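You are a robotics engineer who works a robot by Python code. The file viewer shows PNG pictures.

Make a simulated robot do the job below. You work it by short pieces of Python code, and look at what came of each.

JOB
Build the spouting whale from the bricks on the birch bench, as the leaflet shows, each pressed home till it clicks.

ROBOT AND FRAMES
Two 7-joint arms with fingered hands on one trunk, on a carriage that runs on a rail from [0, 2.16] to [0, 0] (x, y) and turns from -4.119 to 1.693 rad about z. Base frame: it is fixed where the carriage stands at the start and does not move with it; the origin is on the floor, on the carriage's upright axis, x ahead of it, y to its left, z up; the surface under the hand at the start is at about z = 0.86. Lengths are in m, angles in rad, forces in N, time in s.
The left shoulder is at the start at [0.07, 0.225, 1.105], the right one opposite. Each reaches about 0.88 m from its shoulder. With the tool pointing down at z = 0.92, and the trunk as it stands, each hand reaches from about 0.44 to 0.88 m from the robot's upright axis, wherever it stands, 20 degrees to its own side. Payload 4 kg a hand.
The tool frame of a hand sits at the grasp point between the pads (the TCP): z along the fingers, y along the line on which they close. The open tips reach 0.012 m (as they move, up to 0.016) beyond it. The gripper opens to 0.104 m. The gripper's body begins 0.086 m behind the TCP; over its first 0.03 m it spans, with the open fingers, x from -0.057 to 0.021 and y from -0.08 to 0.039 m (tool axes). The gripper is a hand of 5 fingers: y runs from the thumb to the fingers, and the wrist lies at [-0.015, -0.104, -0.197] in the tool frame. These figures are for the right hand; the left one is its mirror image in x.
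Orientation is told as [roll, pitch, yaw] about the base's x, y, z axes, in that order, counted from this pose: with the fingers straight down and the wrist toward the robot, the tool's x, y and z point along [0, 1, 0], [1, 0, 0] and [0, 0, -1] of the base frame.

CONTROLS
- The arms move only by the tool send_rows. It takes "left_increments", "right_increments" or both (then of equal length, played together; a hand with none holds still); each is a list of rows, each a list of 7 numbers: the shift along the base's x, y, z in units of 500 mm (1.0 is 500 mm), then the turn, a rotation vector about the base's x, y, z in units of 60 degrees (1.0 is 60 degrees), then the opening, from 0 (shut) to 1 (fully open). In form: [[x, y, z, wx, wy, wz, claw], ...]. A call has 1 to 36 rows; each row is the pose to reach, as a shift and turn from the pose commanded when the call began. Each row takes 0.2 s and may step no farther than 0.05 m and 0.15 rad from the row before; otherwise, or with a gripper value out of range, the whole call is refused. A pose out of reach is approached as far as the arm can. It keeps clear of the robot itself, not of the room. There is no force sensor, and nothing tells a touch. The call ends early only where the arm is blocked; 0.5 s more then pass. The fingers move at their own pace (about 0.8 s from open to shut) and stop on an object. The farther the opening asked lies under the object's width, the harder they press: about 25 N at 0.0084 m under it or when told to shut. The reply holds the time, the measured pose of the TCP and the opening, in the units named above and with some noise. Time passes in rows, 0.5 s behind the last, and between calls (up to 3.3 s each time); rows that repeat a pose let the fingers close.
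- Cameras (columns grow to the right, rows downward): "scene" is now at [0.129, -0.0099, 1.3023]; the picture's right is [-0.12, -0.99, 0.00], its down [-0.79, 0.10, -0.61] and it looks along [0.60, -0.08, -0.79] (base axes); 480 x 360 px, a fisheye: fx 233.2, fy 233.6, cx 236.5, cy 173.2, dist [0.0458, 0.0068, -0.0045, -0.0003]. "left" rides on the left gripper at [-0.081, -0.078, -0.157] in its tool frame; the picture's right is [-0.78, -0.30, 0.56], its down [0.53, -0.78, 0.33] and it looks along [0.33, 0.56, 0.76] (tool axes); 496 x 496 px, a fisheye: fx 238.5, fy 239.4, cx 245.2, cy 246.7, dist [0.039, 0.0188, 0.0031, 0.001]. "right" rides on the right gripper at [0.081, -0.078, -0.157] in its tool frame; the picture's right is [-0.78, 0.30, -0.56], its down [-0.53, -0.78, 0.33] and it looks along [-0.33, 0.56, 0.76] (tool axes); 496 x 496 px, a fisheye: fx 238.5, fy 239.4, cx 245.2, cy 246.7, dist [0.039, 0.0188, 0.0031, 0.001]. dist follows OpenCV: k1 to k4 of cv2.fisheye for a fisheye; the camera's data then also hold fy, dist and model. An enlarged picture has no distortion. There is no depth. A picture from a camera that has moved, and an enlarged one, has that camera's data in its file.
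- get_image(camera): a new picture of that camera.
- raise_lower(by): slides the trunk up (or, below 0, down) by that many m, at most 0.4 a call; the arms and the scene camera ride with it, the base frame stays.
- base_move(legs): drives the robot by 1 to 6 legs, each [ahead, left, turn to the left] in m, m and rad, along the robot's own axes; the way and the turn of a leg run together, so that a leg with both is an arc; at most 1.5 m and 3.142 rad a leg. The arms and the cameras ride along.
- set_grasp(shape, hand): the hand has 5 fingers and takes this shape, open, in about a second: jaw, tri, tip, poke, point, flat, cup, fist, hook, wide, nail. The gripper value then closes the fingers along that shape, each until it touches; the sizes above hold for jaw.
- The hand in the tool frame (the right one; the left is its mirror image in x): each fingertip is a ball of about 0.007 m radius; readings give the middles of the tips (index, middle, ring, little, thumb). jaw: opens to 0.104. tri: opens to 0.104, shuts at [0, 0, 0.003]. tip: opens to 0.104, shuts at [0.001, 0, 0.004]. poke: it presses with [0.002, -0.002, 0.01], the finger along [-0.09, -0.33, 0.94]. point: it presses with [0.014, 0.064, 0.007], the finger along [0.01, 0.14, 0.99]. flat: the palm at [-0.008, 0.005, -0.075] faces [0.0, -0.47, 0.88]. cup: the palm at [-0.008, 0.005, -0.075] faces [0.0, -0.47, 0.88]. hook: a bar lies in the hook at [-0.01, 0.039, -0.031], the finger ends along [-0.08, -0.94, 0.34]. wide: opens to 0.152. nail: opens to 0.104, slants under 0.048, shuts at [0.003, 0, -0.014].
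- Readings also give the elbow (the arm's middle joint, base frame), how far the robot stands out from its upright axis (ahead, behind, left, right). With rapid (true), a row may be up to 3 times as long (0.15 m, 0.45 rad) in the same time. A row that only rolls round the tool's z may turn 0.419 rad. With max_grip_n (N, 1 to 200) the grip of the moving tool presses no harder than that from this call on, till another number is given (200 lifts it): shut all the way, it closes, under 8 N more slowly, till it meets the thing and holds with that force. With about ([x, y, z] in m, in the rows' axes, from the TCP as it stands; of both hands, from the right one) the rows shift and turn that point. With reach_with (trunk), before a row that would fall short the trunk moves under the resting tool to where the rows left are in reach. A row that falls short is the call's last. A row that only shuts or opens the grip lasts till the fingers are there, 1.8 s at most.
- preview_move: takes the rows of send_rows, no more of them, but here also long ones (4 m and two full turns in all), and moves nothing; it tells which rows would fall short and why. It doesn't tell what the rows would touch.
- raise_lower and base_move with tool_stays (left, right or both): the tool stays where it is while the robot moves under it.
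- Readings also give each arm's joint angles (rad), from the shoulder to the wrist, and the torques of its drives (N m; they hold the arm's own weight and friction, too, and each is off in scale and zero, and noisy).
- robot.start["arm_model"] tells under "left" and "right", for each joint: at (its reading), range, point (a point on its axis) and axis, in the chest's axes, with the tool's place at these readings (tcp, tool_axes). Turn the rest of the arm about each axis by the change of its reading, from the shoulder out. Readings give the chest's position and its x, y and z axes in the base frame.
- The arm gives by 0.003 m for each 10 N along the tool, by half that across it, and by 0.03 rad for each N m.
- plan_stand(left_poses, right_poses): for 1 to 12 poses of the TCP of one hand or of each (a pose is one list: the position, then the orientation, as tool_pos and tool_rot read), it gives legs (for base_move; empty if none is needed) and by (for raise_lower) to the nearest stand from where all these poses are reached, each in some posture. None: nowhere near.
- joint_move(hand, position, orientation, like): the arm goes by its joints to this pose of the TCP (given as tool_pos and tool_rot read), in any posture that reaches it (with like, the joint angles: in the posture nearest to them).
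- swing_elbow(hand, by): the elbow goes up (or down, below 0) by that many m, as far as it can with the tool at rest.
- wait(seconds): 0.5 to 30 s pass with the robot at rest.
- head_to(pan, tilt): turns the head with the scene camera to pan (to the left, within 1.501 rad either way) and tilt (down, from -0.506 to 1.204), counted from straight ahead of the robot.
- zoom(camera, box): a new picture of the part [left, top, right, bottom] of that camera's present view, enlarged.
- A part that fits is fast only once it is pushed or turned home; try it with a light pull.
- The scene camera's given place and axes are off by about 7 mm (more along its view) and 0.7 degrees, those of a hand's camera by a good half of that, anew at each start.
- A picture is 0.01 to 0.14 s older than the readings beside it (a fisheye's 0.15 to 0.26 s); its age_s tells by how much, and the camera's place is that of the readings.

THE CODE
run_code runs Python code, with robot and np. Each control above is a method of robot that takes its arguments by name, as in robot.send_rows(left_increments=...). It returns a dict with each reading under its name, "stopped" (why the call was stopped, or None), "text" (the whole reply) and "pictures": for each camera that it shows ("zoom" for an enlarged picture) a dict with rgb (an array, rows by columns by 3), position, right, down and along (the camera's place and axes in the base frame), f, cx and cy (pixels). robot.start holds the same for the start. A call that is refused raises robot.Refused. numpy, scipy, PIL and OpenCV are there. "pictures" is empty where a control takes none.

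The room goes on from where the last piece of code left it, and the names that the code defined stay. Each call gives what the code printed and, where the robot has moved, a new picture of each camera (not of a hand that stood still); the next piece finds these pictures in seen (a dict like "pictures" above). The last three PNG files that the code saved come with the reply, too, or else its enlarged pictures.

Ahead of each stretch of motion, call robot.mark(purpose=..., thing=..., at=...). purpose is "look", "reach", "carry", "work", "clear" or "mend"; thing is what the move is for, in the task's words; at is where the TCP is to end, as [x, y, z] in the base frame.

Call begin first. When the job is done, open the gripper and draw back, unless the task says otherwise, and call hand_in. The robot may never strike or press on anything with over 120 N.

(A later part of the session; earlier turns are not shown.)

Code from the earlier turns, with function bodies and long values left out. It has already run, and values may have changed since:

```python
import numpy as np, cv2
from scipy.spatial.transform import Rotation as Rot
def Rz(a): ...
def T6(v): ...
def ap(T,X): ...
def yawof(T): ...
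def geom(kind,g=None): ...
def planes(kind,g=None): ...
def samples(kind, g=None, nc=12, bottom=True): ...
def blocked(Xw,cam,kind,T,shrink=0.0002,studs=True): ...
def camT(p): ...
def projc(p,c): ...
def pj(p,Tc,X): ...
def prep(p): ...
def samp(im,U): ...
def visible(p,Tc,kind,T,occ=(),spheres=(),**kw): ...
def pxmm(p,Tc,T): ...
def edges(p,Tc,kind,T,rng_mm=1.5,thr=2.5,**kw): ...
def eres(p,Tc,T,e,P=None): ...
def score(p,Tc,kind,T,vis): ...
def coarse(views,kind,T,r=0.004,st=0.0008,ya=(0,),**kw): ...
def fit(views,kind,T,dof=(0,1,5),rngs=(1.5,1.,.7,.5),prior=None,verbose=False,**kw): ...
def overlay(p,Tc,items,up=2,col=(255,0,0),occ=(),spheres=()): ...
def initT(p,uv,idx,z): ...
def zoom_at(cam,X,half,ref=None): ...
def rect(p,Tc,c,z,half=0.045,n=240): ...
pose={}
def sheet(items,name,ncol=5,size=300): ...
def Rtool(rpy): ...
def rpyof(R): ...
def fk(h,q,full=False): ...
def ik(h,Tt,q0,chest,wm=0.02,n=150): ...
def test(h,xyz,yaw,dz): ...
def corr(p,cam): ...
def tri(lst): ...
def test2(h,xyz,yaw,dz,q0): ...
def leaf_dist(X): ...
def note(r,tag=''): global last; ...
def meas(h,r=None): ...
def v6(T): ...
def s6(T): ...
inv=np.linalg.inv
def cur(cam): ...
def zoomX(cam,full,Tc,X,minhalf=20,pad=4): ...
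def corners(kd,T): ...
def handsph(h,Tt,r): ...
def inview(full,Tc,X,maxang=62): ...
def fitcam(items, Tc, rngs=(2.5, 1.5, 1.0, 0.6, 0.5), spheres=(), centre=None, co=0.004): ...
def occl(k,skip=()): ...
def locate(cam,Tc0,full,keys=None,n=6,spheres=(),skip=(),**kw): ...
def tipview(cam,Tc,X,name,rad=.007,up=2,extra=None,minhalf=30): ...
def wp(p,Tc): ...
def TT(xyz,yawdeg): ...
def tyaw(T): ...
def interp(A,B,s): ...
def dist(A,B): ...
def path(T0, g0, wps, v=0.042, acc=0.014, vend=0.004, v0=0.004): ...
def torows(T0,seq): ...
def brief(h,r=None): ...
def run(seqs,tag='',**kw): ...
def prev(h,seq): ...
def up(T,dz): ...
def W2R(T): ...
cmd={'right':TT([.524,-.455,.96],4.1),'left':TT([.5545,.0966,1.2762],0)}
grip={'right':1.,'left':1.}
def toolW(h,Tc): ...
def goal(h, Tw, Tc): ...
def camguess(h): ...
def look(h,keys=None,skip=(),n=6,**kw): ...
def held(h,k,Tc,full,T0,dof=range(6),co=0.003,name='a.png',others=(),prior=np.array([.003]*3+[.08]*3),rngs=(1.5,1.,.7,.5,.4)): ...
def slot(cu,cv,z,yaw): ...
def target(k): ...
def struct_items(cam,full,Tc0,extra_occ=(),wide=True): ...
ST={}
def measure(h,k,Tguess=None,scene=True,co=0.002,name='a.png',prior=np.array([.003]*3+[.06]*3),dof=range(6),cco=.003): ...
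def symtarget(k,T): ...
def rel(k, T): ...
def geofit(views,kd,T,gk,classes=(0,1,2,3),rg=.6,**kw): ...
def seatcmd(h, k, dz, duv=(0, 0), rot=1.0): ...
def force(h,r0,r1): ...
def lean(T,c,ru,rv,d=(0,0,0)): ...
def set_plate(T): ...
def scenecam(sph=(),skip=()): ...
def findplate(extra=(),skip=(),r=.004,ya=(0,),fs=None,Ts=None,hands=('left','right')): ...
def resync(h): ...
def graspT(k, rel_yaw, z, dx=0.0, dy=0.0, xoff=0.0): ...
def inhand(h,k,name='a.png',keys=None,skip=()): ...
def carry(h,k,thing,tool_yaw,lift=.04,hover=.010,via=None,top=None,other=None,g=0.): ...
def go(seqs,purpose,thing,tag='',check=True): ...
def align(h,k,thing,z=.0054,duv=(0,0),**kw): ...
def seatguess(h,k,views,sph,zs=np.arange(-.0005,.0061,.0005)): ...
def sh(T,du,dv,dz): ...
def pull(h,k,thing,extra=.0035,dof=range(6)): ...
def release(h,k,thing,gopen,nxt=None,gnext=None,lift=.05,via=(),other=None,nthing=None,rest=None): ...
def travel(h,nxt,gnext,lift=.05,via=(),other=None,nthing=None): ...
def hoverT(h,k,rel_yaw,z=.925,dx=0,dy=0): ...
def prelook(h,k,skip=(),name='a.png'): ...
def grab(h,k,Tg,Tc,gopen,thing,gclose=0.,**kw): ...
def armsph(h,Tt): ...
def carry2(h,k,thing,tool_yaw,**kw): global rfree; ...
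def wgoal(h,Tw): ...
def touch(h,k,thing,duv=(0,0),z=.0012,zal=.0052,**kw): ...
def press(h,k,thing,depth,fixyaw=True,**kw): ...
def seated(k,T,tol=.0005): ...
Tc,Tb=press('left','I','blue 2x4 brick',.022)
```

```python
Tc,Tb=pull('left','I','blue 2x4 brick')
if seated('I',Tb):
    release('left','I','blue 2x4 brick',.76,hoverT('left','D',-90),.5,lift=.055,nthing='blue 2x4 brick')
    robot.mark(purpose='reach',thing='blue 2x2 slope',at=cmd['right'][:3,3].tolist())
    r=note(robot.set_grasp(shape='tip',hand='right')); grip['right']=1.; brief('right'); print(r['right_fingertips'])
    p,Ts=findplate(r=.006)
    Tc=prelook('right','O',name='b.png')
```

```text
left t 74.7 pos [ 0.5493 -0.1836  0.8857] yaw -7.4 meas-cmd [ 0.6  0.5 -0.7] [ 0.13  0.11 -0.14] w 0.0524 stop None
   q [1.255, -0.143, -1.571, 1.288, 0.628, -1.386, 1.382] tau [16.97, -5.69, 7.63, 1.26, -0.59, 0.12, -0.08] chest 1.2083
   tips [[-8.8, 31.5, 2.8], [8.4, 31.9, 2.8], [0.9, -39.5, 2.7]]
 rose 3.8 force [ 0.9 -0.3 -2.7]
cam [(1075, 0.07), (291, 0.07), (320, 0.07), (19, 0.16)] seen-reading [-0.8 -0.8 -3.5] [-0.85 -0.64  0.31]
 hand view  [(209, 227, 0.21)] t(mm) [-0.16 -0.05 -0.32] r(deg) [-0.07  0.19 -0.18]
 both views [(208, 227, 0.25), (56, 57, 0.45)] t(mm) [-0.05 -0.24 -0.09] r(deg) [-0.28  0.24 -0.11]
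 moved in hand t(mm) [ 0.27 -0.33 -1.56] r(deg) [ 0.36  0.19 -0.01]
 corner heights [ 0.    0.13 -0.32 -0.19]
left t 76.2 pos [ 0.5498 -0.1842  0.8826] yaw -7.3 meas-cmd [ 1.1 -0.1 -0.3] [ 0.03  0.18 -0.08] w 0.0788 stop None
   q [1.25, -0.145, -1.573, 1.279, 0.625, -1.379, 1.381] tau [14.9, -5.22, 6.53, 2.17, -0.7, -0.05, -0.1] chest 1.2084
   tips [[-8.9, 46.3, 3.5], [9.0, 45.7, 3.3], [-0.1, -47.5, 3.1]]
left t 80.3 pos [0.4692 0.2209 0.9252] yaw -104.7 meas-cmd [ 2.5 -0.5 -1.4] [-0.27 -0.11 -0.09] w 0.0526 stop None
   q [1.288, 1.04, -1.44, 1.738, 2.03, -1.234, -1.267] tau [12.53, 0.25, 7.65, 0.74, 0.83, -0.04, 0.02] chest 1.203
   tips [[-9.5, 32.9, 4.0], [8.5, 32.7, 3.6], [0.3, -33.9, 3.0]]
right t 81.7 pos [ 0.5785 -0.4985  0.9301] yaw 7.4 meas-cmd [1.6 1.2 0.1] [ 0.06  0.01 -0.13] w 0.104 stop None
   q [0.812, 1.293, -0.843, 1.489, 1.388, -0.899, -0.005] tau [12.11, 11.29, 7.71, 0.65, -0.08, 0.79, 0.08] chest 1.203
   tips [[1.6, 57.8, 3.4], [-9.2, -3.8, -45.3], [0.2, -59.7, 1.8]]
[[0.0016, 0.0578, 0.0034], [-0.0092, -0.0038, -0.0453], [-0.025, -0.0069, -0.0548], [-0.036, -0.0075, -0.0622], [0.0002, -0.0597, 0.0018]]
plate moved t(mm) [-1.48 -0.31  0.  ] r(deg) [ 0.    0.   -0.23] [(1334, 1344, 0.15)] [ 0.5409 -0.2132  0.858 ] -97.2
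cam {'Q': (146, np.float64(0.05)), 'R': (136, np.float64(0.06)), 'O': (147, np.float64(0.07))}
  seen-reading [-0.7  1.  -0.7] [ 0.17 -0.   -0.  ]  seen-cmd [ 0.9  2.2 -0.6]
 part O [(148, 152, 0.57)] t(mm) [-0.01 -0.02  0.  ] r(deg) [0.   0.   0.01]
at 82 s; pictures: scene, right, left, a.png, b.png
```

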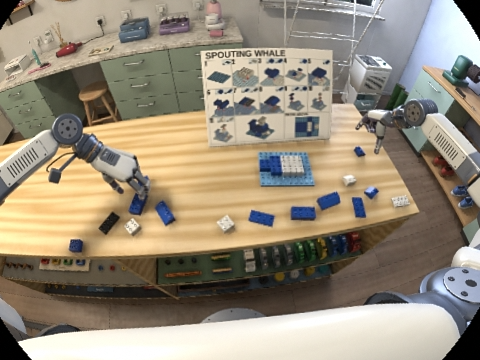

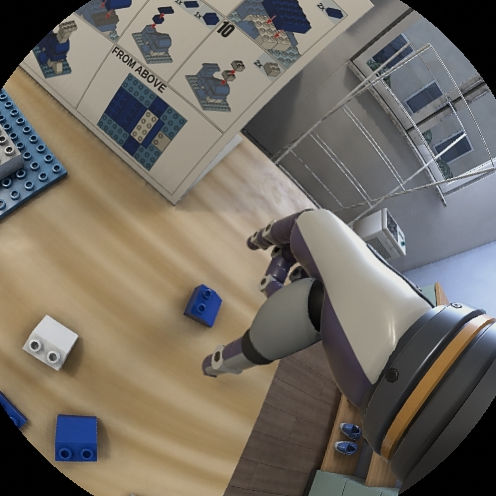

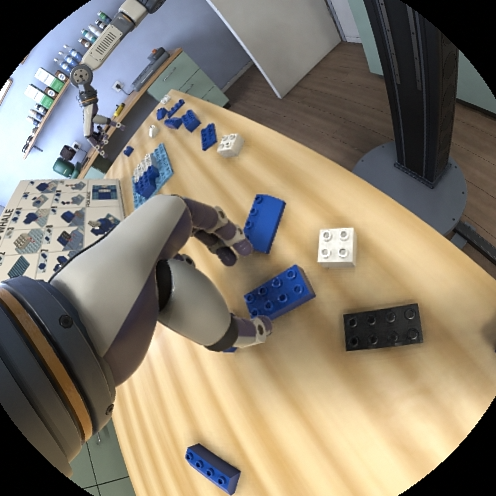

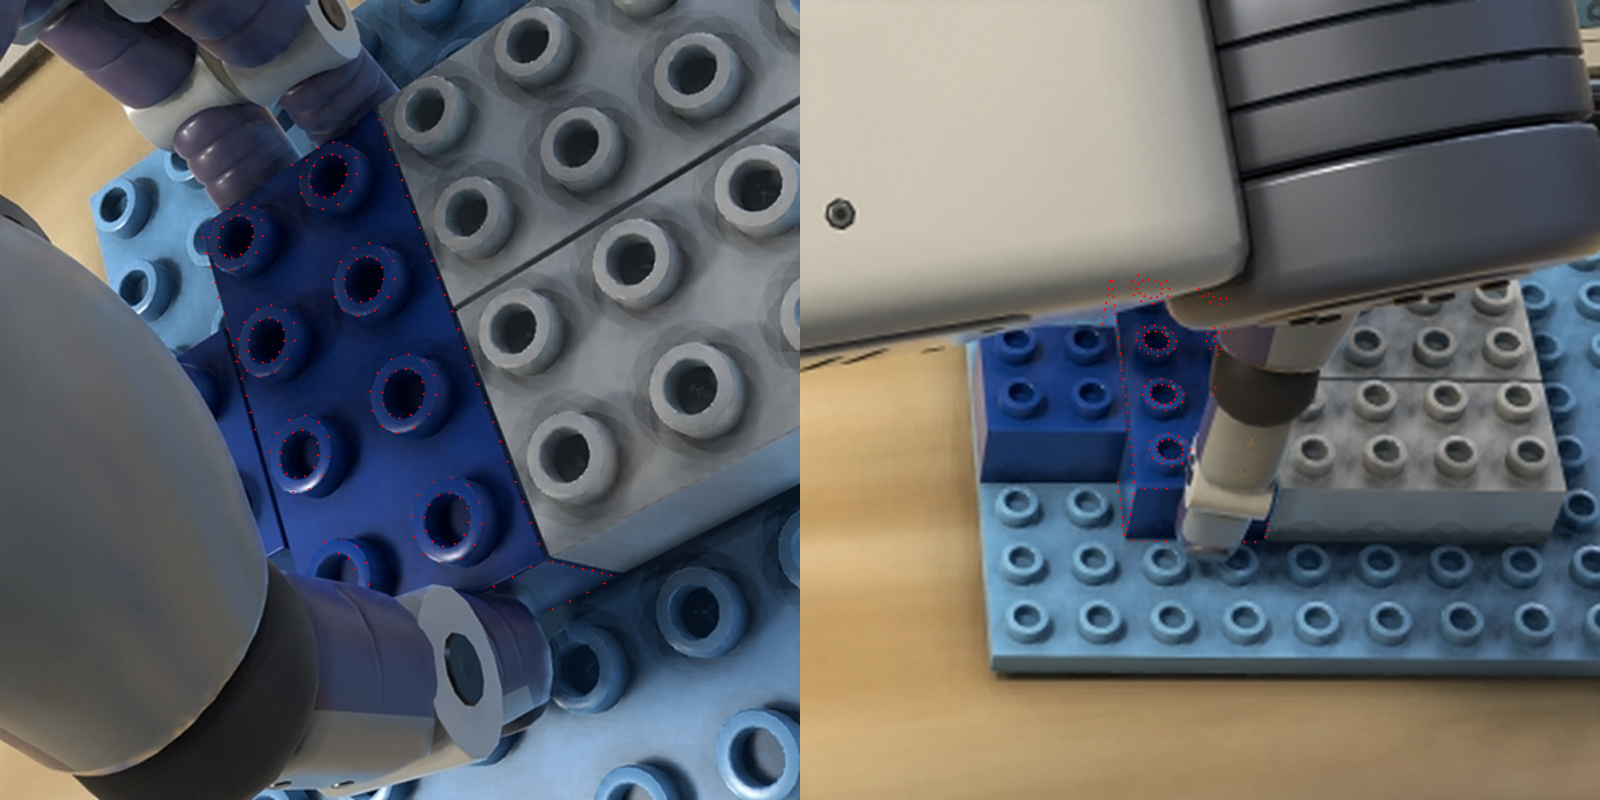

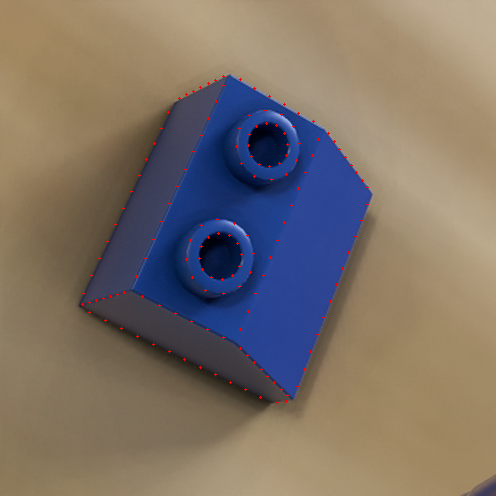

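```python
grab('right','O',graspT('O',0,.0195,dy=.003,xoff=.0008),Tc,.48,'blue 2x2 slope')
inhand('right','O',name='b.png')
```

```text
right t 84.9 pos [ 0.576  -0.4977  0.8786] yaw 7.9 meas-cmd [0.6 0.1 0.5] [-0.2   0.18  0.18] w 0.0242 stop None
   q [0.731, 1.26, -0.869, 1.45, 1.361, -0.791, -0.024] tau [11.85, 11.96, 7.4, 1.02, 0.0, 0.82, 0.06] chest 1.203
   tips [[-0.1, 18.7, 2.4], [-9.3, -5.0, -52.8], [2.5, -21.7, 3.3]]
cam {'Q': (144, np.float64(0.04))}
  seen-reading [-0.7  1.1 -1.2] [0.13 0.06 0.04]  seen-cmd [-0.2  1.1 -0.6]
held O [(112, 117, 0.25)] pos [ 0.5746 -0.4997  0.8589] rpy [-2.05  0.84 11.85]
 in tool t(mm) [-2.87 -1.02 18.61] r(deg) [130.86 122.2    2.55]  moved t(mm) [-2.28 -1.7   0.85] r(deg) [-2.08  0.76  4.28]
at 85 s; pictures: scene, right, b.png
```

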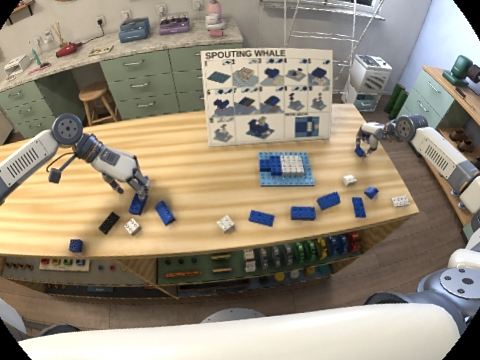

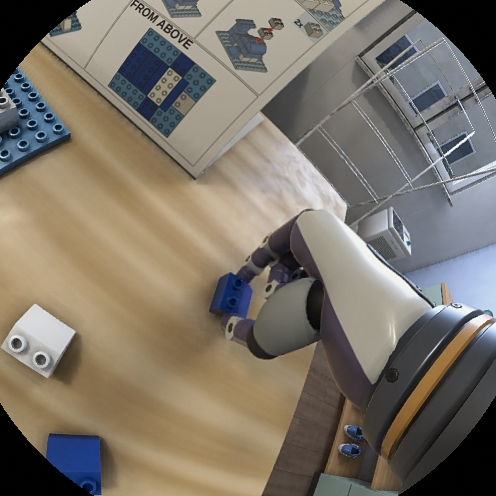

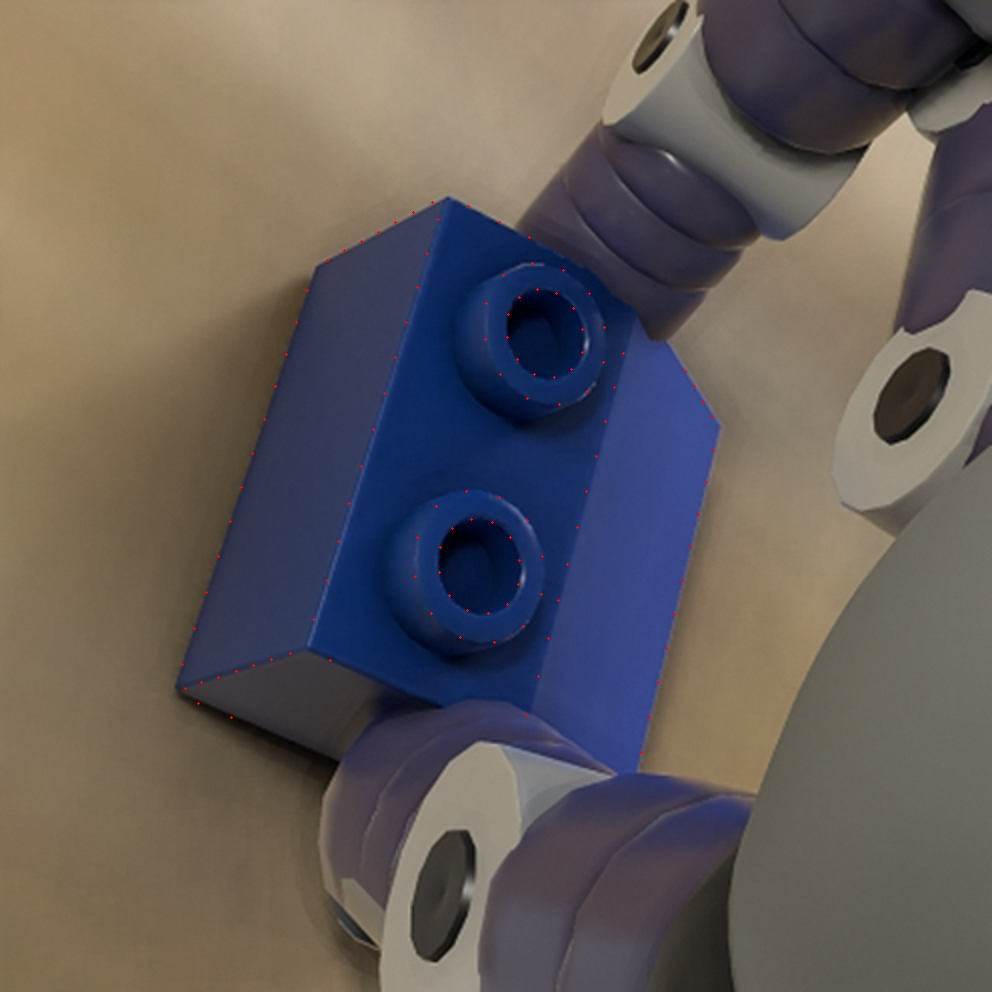

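```python
carry2('right','O','blue 2x2 slope',83,lift=.05,hover=.011,duv=(0,.0045))
Tc,Tb=measure('right','O',co=.003)
print(' in tool',s6(inv(toolW('right',Tc))@Tb))
```

```text
hover [ 0.5895 -0.236   0.8944] [ 1.8 -0.4 78.9]
right t 88.3 pos [ 0.5882 -0.2357  0.8965] yaw 78.9 meas-cmd [-1.3  0.3  2.1] [-0.02  0.06  0.03] w 0.0243 stop None
   q [0.976, 0.771, -0.923, 1.323, 1.684, -1.319, -1.021] tau [17.63, 4.63, 6.4, 1.95, 0.58, 0.47, 0.09] chest 1.2075
   tips [[1.2, 19.4, 4.0], [-8.9, -2.7, -59.0], [0.1, -19.7, 3.1]]
cam [(1168, 0.09), (293, 0.09), (310, 0.08), (143, 0.1), (263, 0.14)] seen-reading [-0.9  0.7 -1.1] [ 0.17 -0.02  0.09]
 hand view  [(109, 109, 0.28)] t(mm) [ 0.1   1.76 11.57] r(deg) [-1.57  0.11 -3.89]
 both views [(109, 110, 0.34), (89, 97, 0.31)] t(mm) [ 0.3   1.56 11.94] r(deg) [-1.63  0.01 -3.93]
 moved in hand t(mm) [ 0.55  1.55 -0.44] r(deg) [ 1.69  0.14 -3.93]
 in tool t(mm) [-1.31 -0.58 19.1 ] r(deg) [-127.03 -127.07   -0.86]
at 89 s; pictures: scene, right, a.png
```

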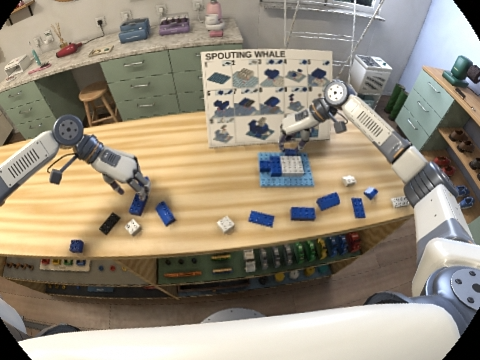

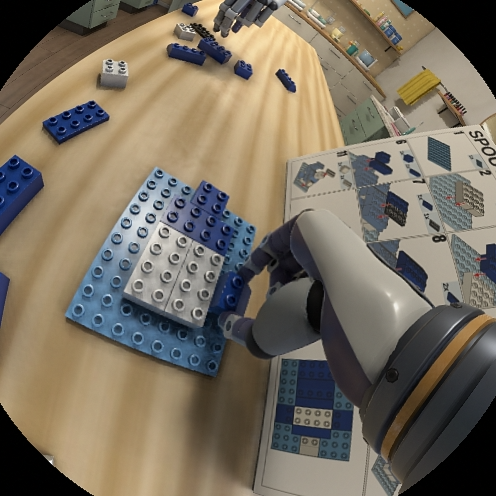

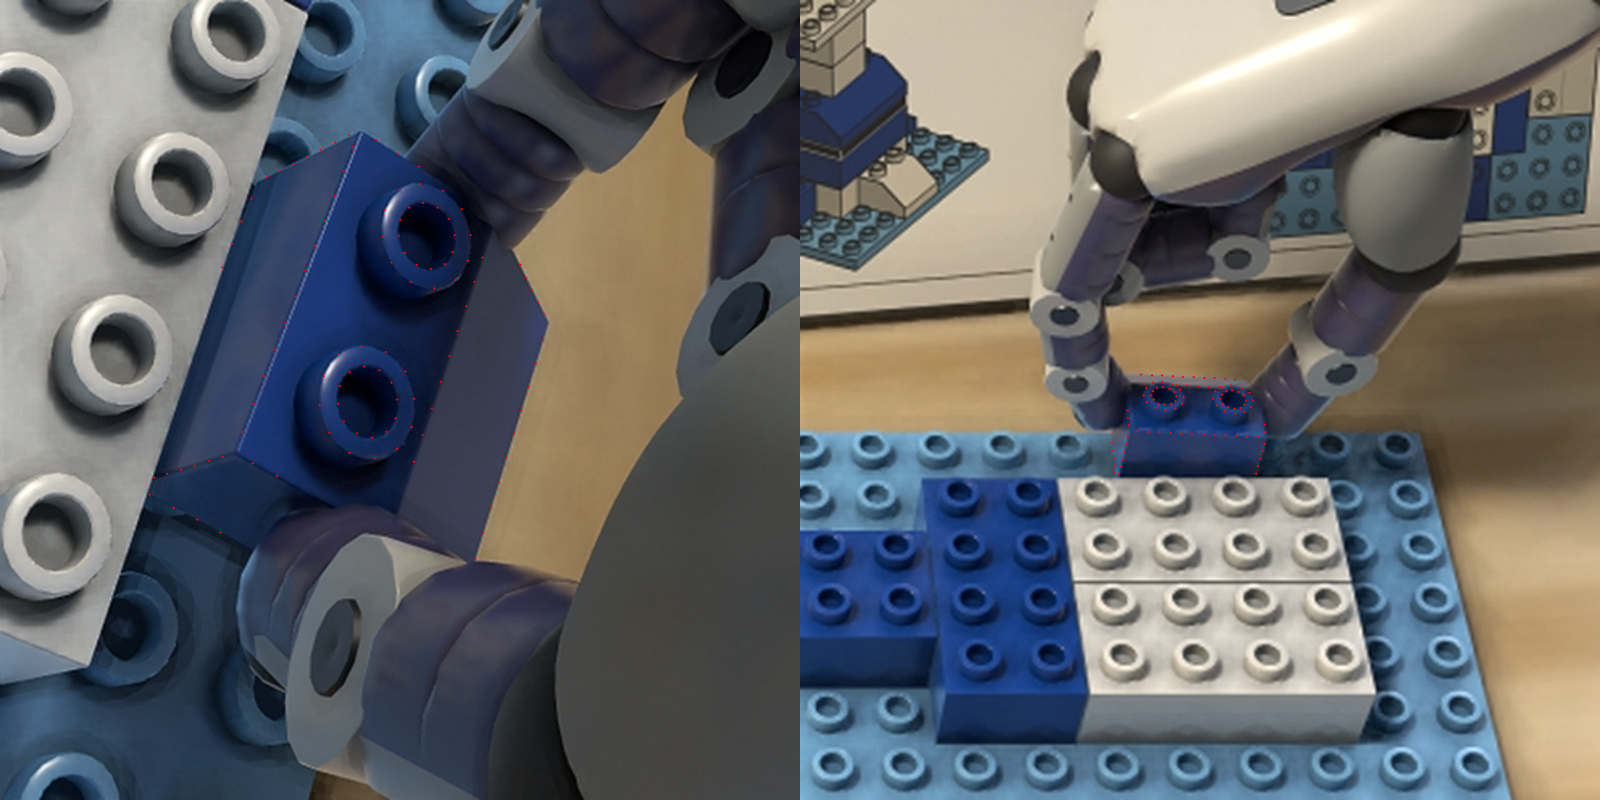

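```python
r=align('right','O','blue 2x2 slope',z=.006,duv=(0,.0006)); rfree=note(robot.wait(seconds=.5))
Tc,Tb=measure('right','O',co=.002)
print(' in tool',s6(inv(toolW('right',Tc))@Tb))
```

```text
right t 89.4 pos [ 0.5872 -0.2361  0.8884] yaw 82.8 meas-cmd [-0.8 -0.5 -0. ] [-0.04 -0.2  -0.02] w 0.0243 stop None
   q [0.963, 0.768, -0.922, 1.323, 1.686, -1.325, -1.101] tau [17.62, 5.6, 6.63, 2.21, 0.63, 0.38, 0.04] chest 1.2075
   tips [[1.2, 19.4, 4.0], [-8.9, -2.7, -59.0], [0.1, -19.7, 3.1]]
cam [(1090, 0.11), (288, 0.09), (308, 0.08), (141, 0.09), (271, 0.11)] seen-reading [-2.2  1.3 -0.2] [ 0.15 -0.01  0.02]
 hand view  [(94, 94, 0.28)] t(mm) [0.2  0.11 4.8 ] r(deg) [0.18 0.16 0.13]
 both views [(95, 95, 0.29), (79, 88, 0.25)] t(mm) [ 0.33 -0.01  5.04] r(deg) [0.16 0.12 0.14]
 moved in hand t(mm) [ 0.03 -0.02  0.  ] r(deg) [-0.01 -0.13  0.15]
 in tool t(mm) [-1.33 -0.55 19.1 ] r(deg) [-127.26 -126.97   -0.73]
at 90 s; pictures: scene, right, a.png
```

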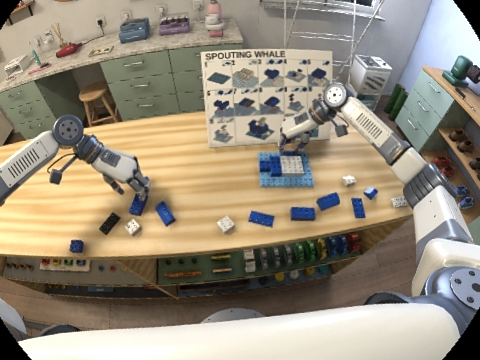

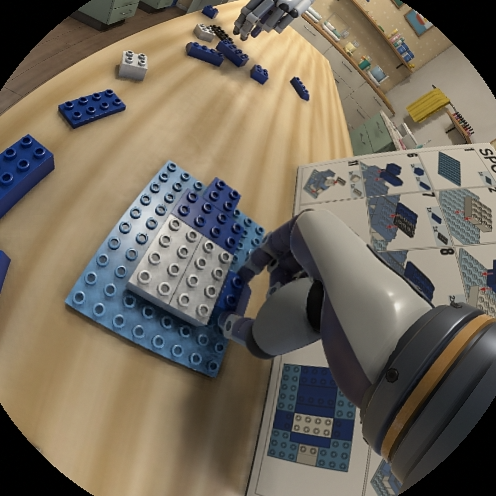

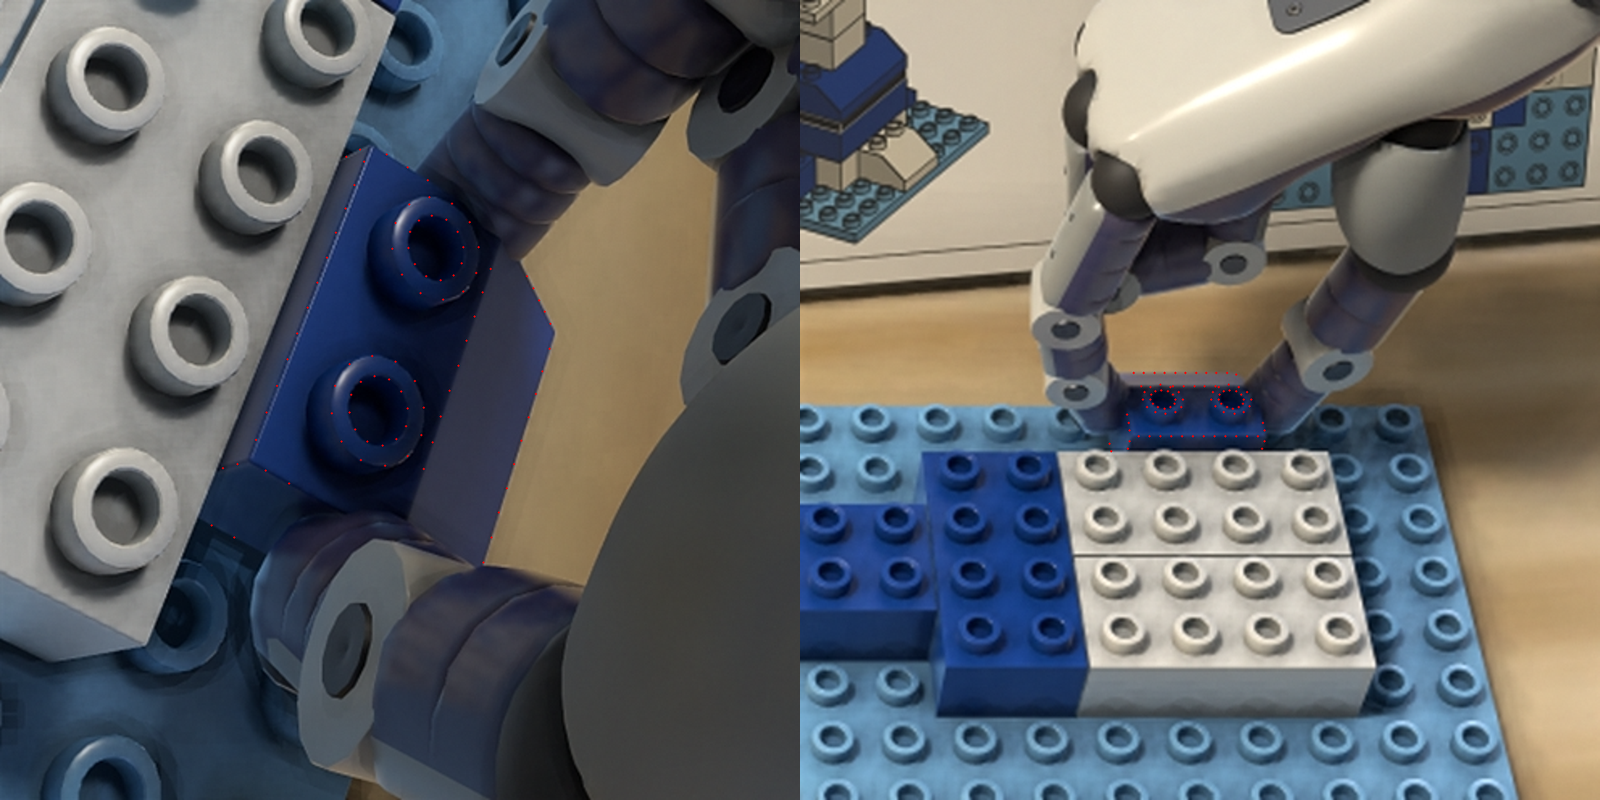

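```python
def engaged(k,T):
    v=v6(rel(k,T))*1000; return v[2]<3.8 and abs(v[0])<.5 and abs(v[1])<.5
Tc,Tb=touch('right','O','blue 2x2 slope')
if engaged('O',Tb):
    Tc,Tb=press('right','O','blue 2x2 slope',.015); print(seated('O',Tb))
```

```text
right t 91.0 pos [ 0.5883 -0.2339  0.8879] yaw 82.8 meas-cmd [0.2 1.3 3.3] [0.06 0.02 0.13] w 0.0243 stop None
   q [0.963, 0.759, -0.923, 1.307, 1.686, -1.328, -1.105] tau [15.56, 4.49, 5.43, 1.84, 0.34, 0.44, 0.04] chest 1.2076
   tips [[1.2, 19.4, 4.0], [-8.9, -2.7, -59.0], [0.1, -19.7, 3.1]]
 force [-0.1 -0.6  3.2]
cam [(1094, 0.1), (290, 0.08), (307, 0.08), (139, 0.09), (270, 0.12)] seen-reading [-2.7 -0.6 -1.3] [ 0.17 -0.01 -0.06]
 hand view  [(94, 94, 0.23)] t(mm) [-0.23  0.53  2.85] r(deg) [ 0.19  0.13 -0.08]
 both views [(95, 95, 0.28), (76, 85, 0.31)] t(mm) [-0.02  0.3   3.25] r(deg) [0.14 0.16 0.01]
 moved in hand t(mm) [-0.03 -0.08  0.21] r(deg) [-0.38 -0.01  0.05]
right t 92.9 pos [ 0.5874 -0.2347  0.8816] yaw 82.7 meas-cmd [-0.7  0.5 13.2] [ 0.34 -0.48  0.08] w 0.0247 stop None
   q [0.955, 0.752, -0.92, 1.29, 1.682, -1.319, -1.124] tau [6.96, 4.03, -0.75, -0.39, -1.72, 0.47, -0.28] chest 1.2061
   tips [[1.4, 18.5, 3.7], [-8.9, -2.7, -59.0], [0.6, -20.1, 1.9]]
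 force [-3.9 -1.9 23.5]
cam [(1081, 0.1), (290, 0.08), (311, 0.09), (137, 0.08), (266, 0.12)] seen-reading [-1.6  0.2  0.4] [ 0.1  -0.01 -0.24]
 hand view  [(88, 89, 0.25)] t(mm) [-0.26  0.56 -0.52] r(deg) [ 0.53  0.01 -0.15]
 both views [(89, 90, 0.32), (73, 80, 0.36)] t(mm) [0.05 0.25 0.03] r(deg) [ 0.49 -0.   -0.08]
 moved in hand t(mm) [-0.21  0.46  1.36] r(deg) [0.12 0.37 0.04]
 in tool t(mm) [-0.94 -0.77 17.52] r(deg) [-127.32 -126.81   -1.41]
 corner heights [ 0.17 -0.1   0.17 -0.1 ]
True
at 93 s; pictures: scene, right, a.png
```

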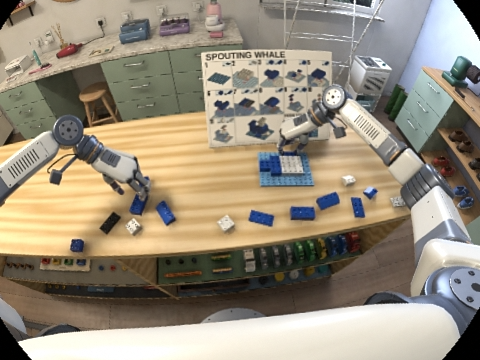

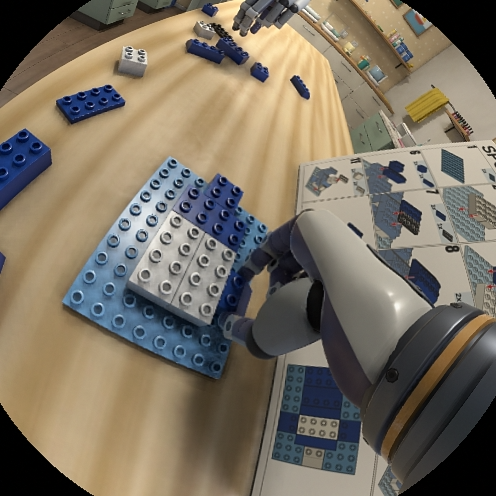

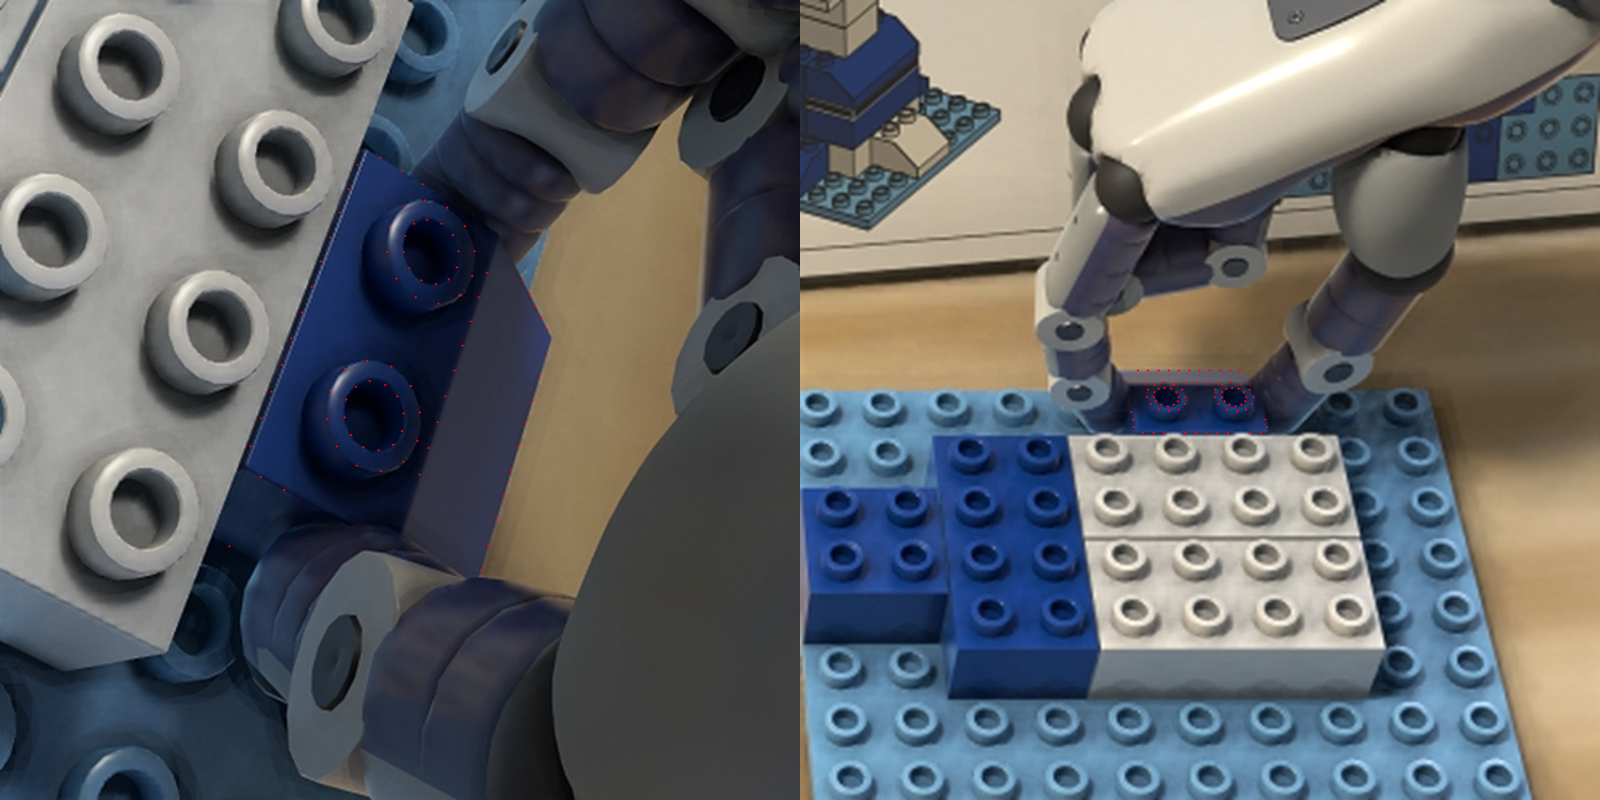

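```python
Tc,Tb=pull('right','O','blue 2x2 slope')
if seated('O',Tb):
    release('right','O','blue 2x2 slope',.44,hoverT('right','R',-180,dy=.003),.5,lift=.06,nthing='blue 2x2 slope')
    p,Ts=findplate(r=.006)
    Tc=prelook('right','R',name='b.png')
```

```text
right t 94.1 pos [ 0.5873 -0.236   0.886 ] yaw 82.7 meas-cmd [-0.8 -0.8 -0.1] [0.08 0.19 0.08] w 0.0243 stop None
   q [0.96, 0.757, -0.916, 1.306, 1.682, -1.332, -1.107] tau [17.55, 5.39, 6.97, 2.51, 0.75, 0.39, 0.19] chest 1.2061
   tips [[0.8, 19.2, 3.9], [-8.9, -2.7, -59.0], [-0.8, -20.3, 3.1]]
 rose 4.4 force [ 0.1 -0.3 -0.5]
cam [(1094, 0.09), (286, 0.07), (303, 0.08), (141, 0.09), (256, 0.14)] seen-reading [-1.7  1.6 -2.6] [ 0.26  0.67 -0.45]
 hand view  [(91, 91, 0.24)] t(mm) [-0.24  0.57 -0.54] r(deg) [ 0.51  0.02 -0.1 ]
 both views [(92, 92, 0.29), (75, 82, 0.34)] t(mm) [-0.05  0.39 -0.18] r(deg) [ 0.48 -0.03 -0.08]
 moved in hand t(mm) [ 0.16 -0.86 -1.62] r(deg) [-1.33 -0.24  0.19]
 corner heights [-0.04 -0.31 -0.05 -0.32]
right t 95.5 pos [ 0.5898 -0.2356  0.8819] yaw 82.7 meas-cmd [ 1.7 -0.4 -0.7] [0.08 0.19 0.02] w 0.0468 stop None
   q [0.956, 0.752, -0.918, 1.295, 1.681, -1.328, -1.114] tau [17.74, 4.87, 7.02, 1.96, 0.61, 0.39, 0.1] chest 1.2062
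   tips [[0.3, 30.0, 3.9], [-9.1, -3.9, -48.6], [0.5, -31.4, 2.8]]
right t 100.5 pos [ 0.4127 -0.4619  0.9246] yaw -61.8 meas-cmd [-0.4 -0.5 -0.7] [ 0.16 -0.3  -0.19] w 0.051 stop None
   q [0.56, 1.525, -0.838, 2.222, 0.738, -1.534, 1.857] tau [7.74, 11.45, 6.41, 0.78, -0.82, -0.27, 0.08] chest 1.2059
   tips [[0.3, 32.6, 3.6], [-9.0, -4.1, -46.9], [-0.7, -33.6, 2.5]]
plate moved t(mm) [1.3  0.63 0.  ] r(deg) [0.   0.   1.06] [(1268, 1290, 0.19)] [ 0.5413 -0.2145  0.858 ] -96.14
cam {'Q': (152, np.float64(0.11)), 'N': (250, np.float64(0.1)), 'S': (308, np.float64(0.06)), 'R': (147, np.float64(0.04))}
  seen-reading [-0.3  0.9  0. ] [-0.2  -0.22  0.05]  seen-cmd [-0.6  0.5 -0.8]
 part R [(147, 147, 0.23)] t(mm) [0.05 0.02 0.  ] r(deg) [0.   0.   0.14]
at 101 s; pictures: scene, right, a.png, b.png
```

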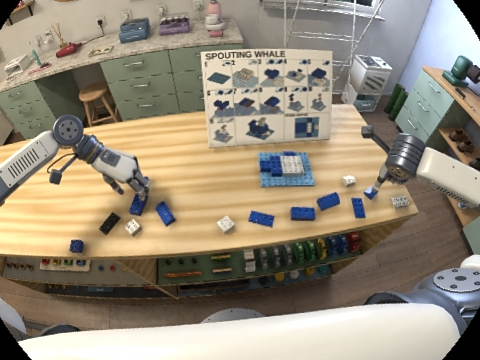

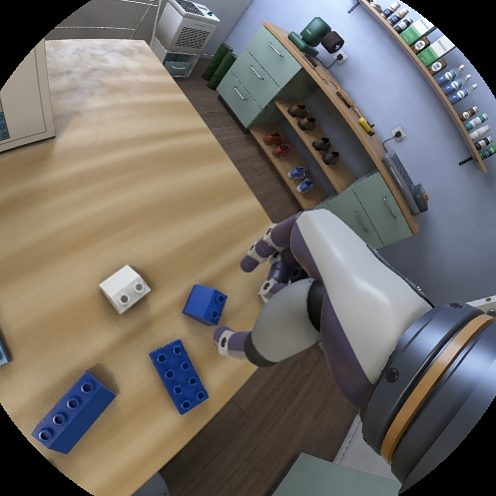

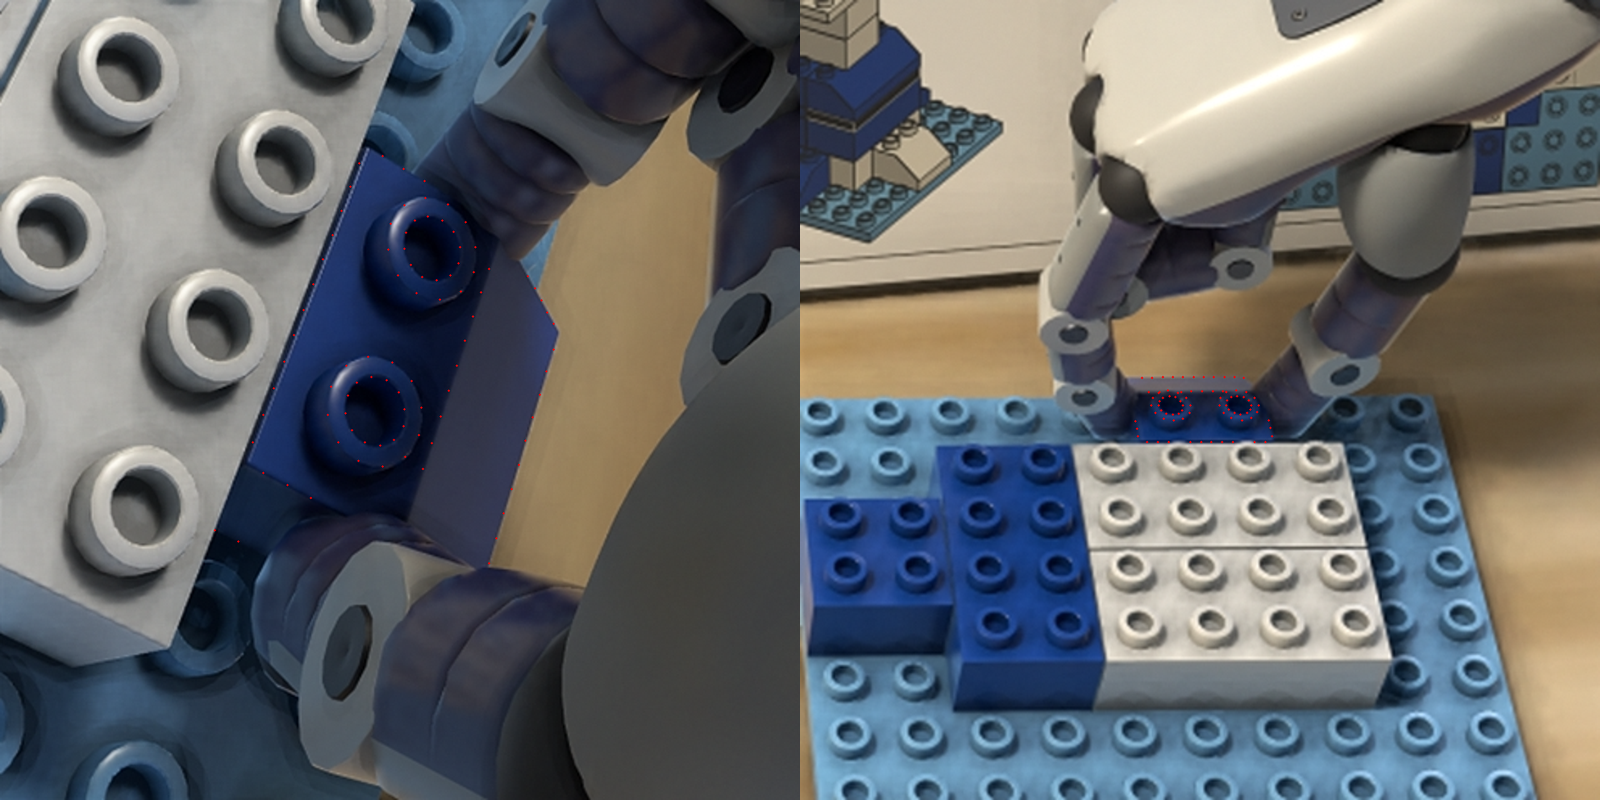

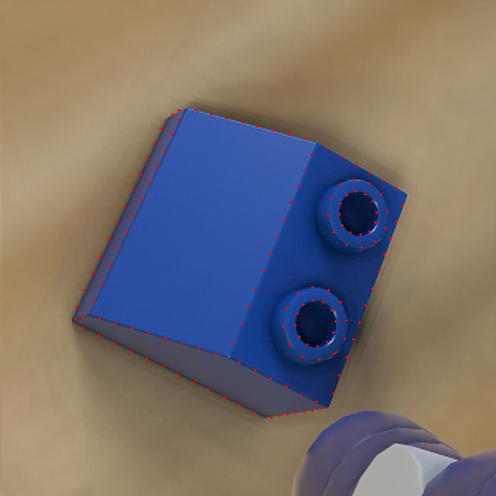

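```python
Tg=graspT('R',-180,.0195,dy=.003,xoff=.0006); Inom=inv(Tg)@pose['R']
grab('right','R',Tg,Tc,.46,'blue 2x2 slope')
inhand('right','R',name='b.png')
def square(h,Inom):
    Tt=toolW(h,ST[h,'Tc']); I=inv(Tt)@ST[h,'Tb']; d=Rot.from_matrix(Inom[:3,:3].T@I[:3,:3]).magnitude(); print(' twist',round(np.degrees(d),1))
    if d>np.radians(2):
        I2=Inom.copy(); I2[1:3,3]=I[1:3,3]; ST[h,'Tb']=Tt@I2; ST[h,'inh']=inv(ST[h,'Tc'])@ST[h,'Tb']
square('right',Inom)
if .02<last['right_gripper_width']<.034:
    carry2('right','R','blue 2x2 slope',83,lift=.05,hover=.010,duv=(0,-.004))
    Tc,Tb=measure('right','R',co=.003)
    print(' in tool',s6(inv(toolW('right',Tc))@Tb))
```

```text
right t 103.9 pos [ 0.4132 -0.4593  0.8783] yaw -61.7 meas-cmd [0.7 1.1 0. ] [ 0.13 -0.1  -0.24] w 0.0253 stop None
   q [0.494, 1.459, -0.89, 2.166, 0.635, -1.487, 1.899] tau [7.33, 12.1, 5.82, 0.92, -0.76, -0.31, 0.12] chest 1.2059
   tips [[-0.2, 17.8, 3.5], [-8.9, -2.8, -52.5], [-1.8, -20.2, 1.7]]
cam {'Q': (152, np.float64(0.08)), 'N': (246, np.float64(0.08)), 'S': (307, np.float64(0.04))}
  seen-reading [-0.5  0.2 -0.4] [-0.23 -0.35  0.07]  seen-cmd [ 0.2  1.4 -0.3]
held R [(112, 116, 0.27)] pos [ 0.4144 -0.4566  0.8587] rpy [ -0.26  -0.65 121.94]
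 in tool t(mm) [ 2.61 -1.37 19.26] r(deg) [-123.05  130.97    1.06]  moved t(mm) [ 1.78 -0.14  0.68] r(deg) [-0.24 -0.66  3.42]
 twist 3.6
hover [ 0.4922 -0.2256  0.894 ] [ 0.   0.  83.9]
right t 109.2 pos [ 0.4925 -0.2253  0.8922] yaw 83.7 meas-cmd [ 0.3  0.3 -1.8] [-0.02 -0.17 -0.15] w 0.0249 stop None
   q [0.815, 0.99, -0.911, 1.752, 1.689, -1.213, -0.922] tau [13.3, 6.75, 6.9, 2.01, 0.48, 0.58, 0.17] chest 1.2059
   tips [[-0.2, 17.8, 3.5], [-9.3, -1.7, -59.3], [-0.8, -20.9, 1.9]]
cam [(651, 0.06), None, (53, 0.04), (10, 0.65), (36, 0.49), None] seen-reading [-2.3  1.3  0.3] [ 0.19  0.09 -0.01]
 hand view  [(109, 116, 0.28)] t(mm) [ 0.2  -4.65  9.17] r(deg) [-0.62  0.18 -0.26]
 both views [(108, 116, 0.33), (109, 115, 0.46)] t(mm) [ 0.3  -4.83  9.39] r(deg) [-1.08  0.2  -0.24]
 moved in hand t(mm) [0.09 0.62 0.5 ] r(deg) [-1.14  0.01 -0.08]
 in tool t(mm) [ 2.98 -1.46 18.77] r(deg) [ 126.79 -126.61   -1.25]
at 110 s; pictures: scene, right, b.png, a.png
```

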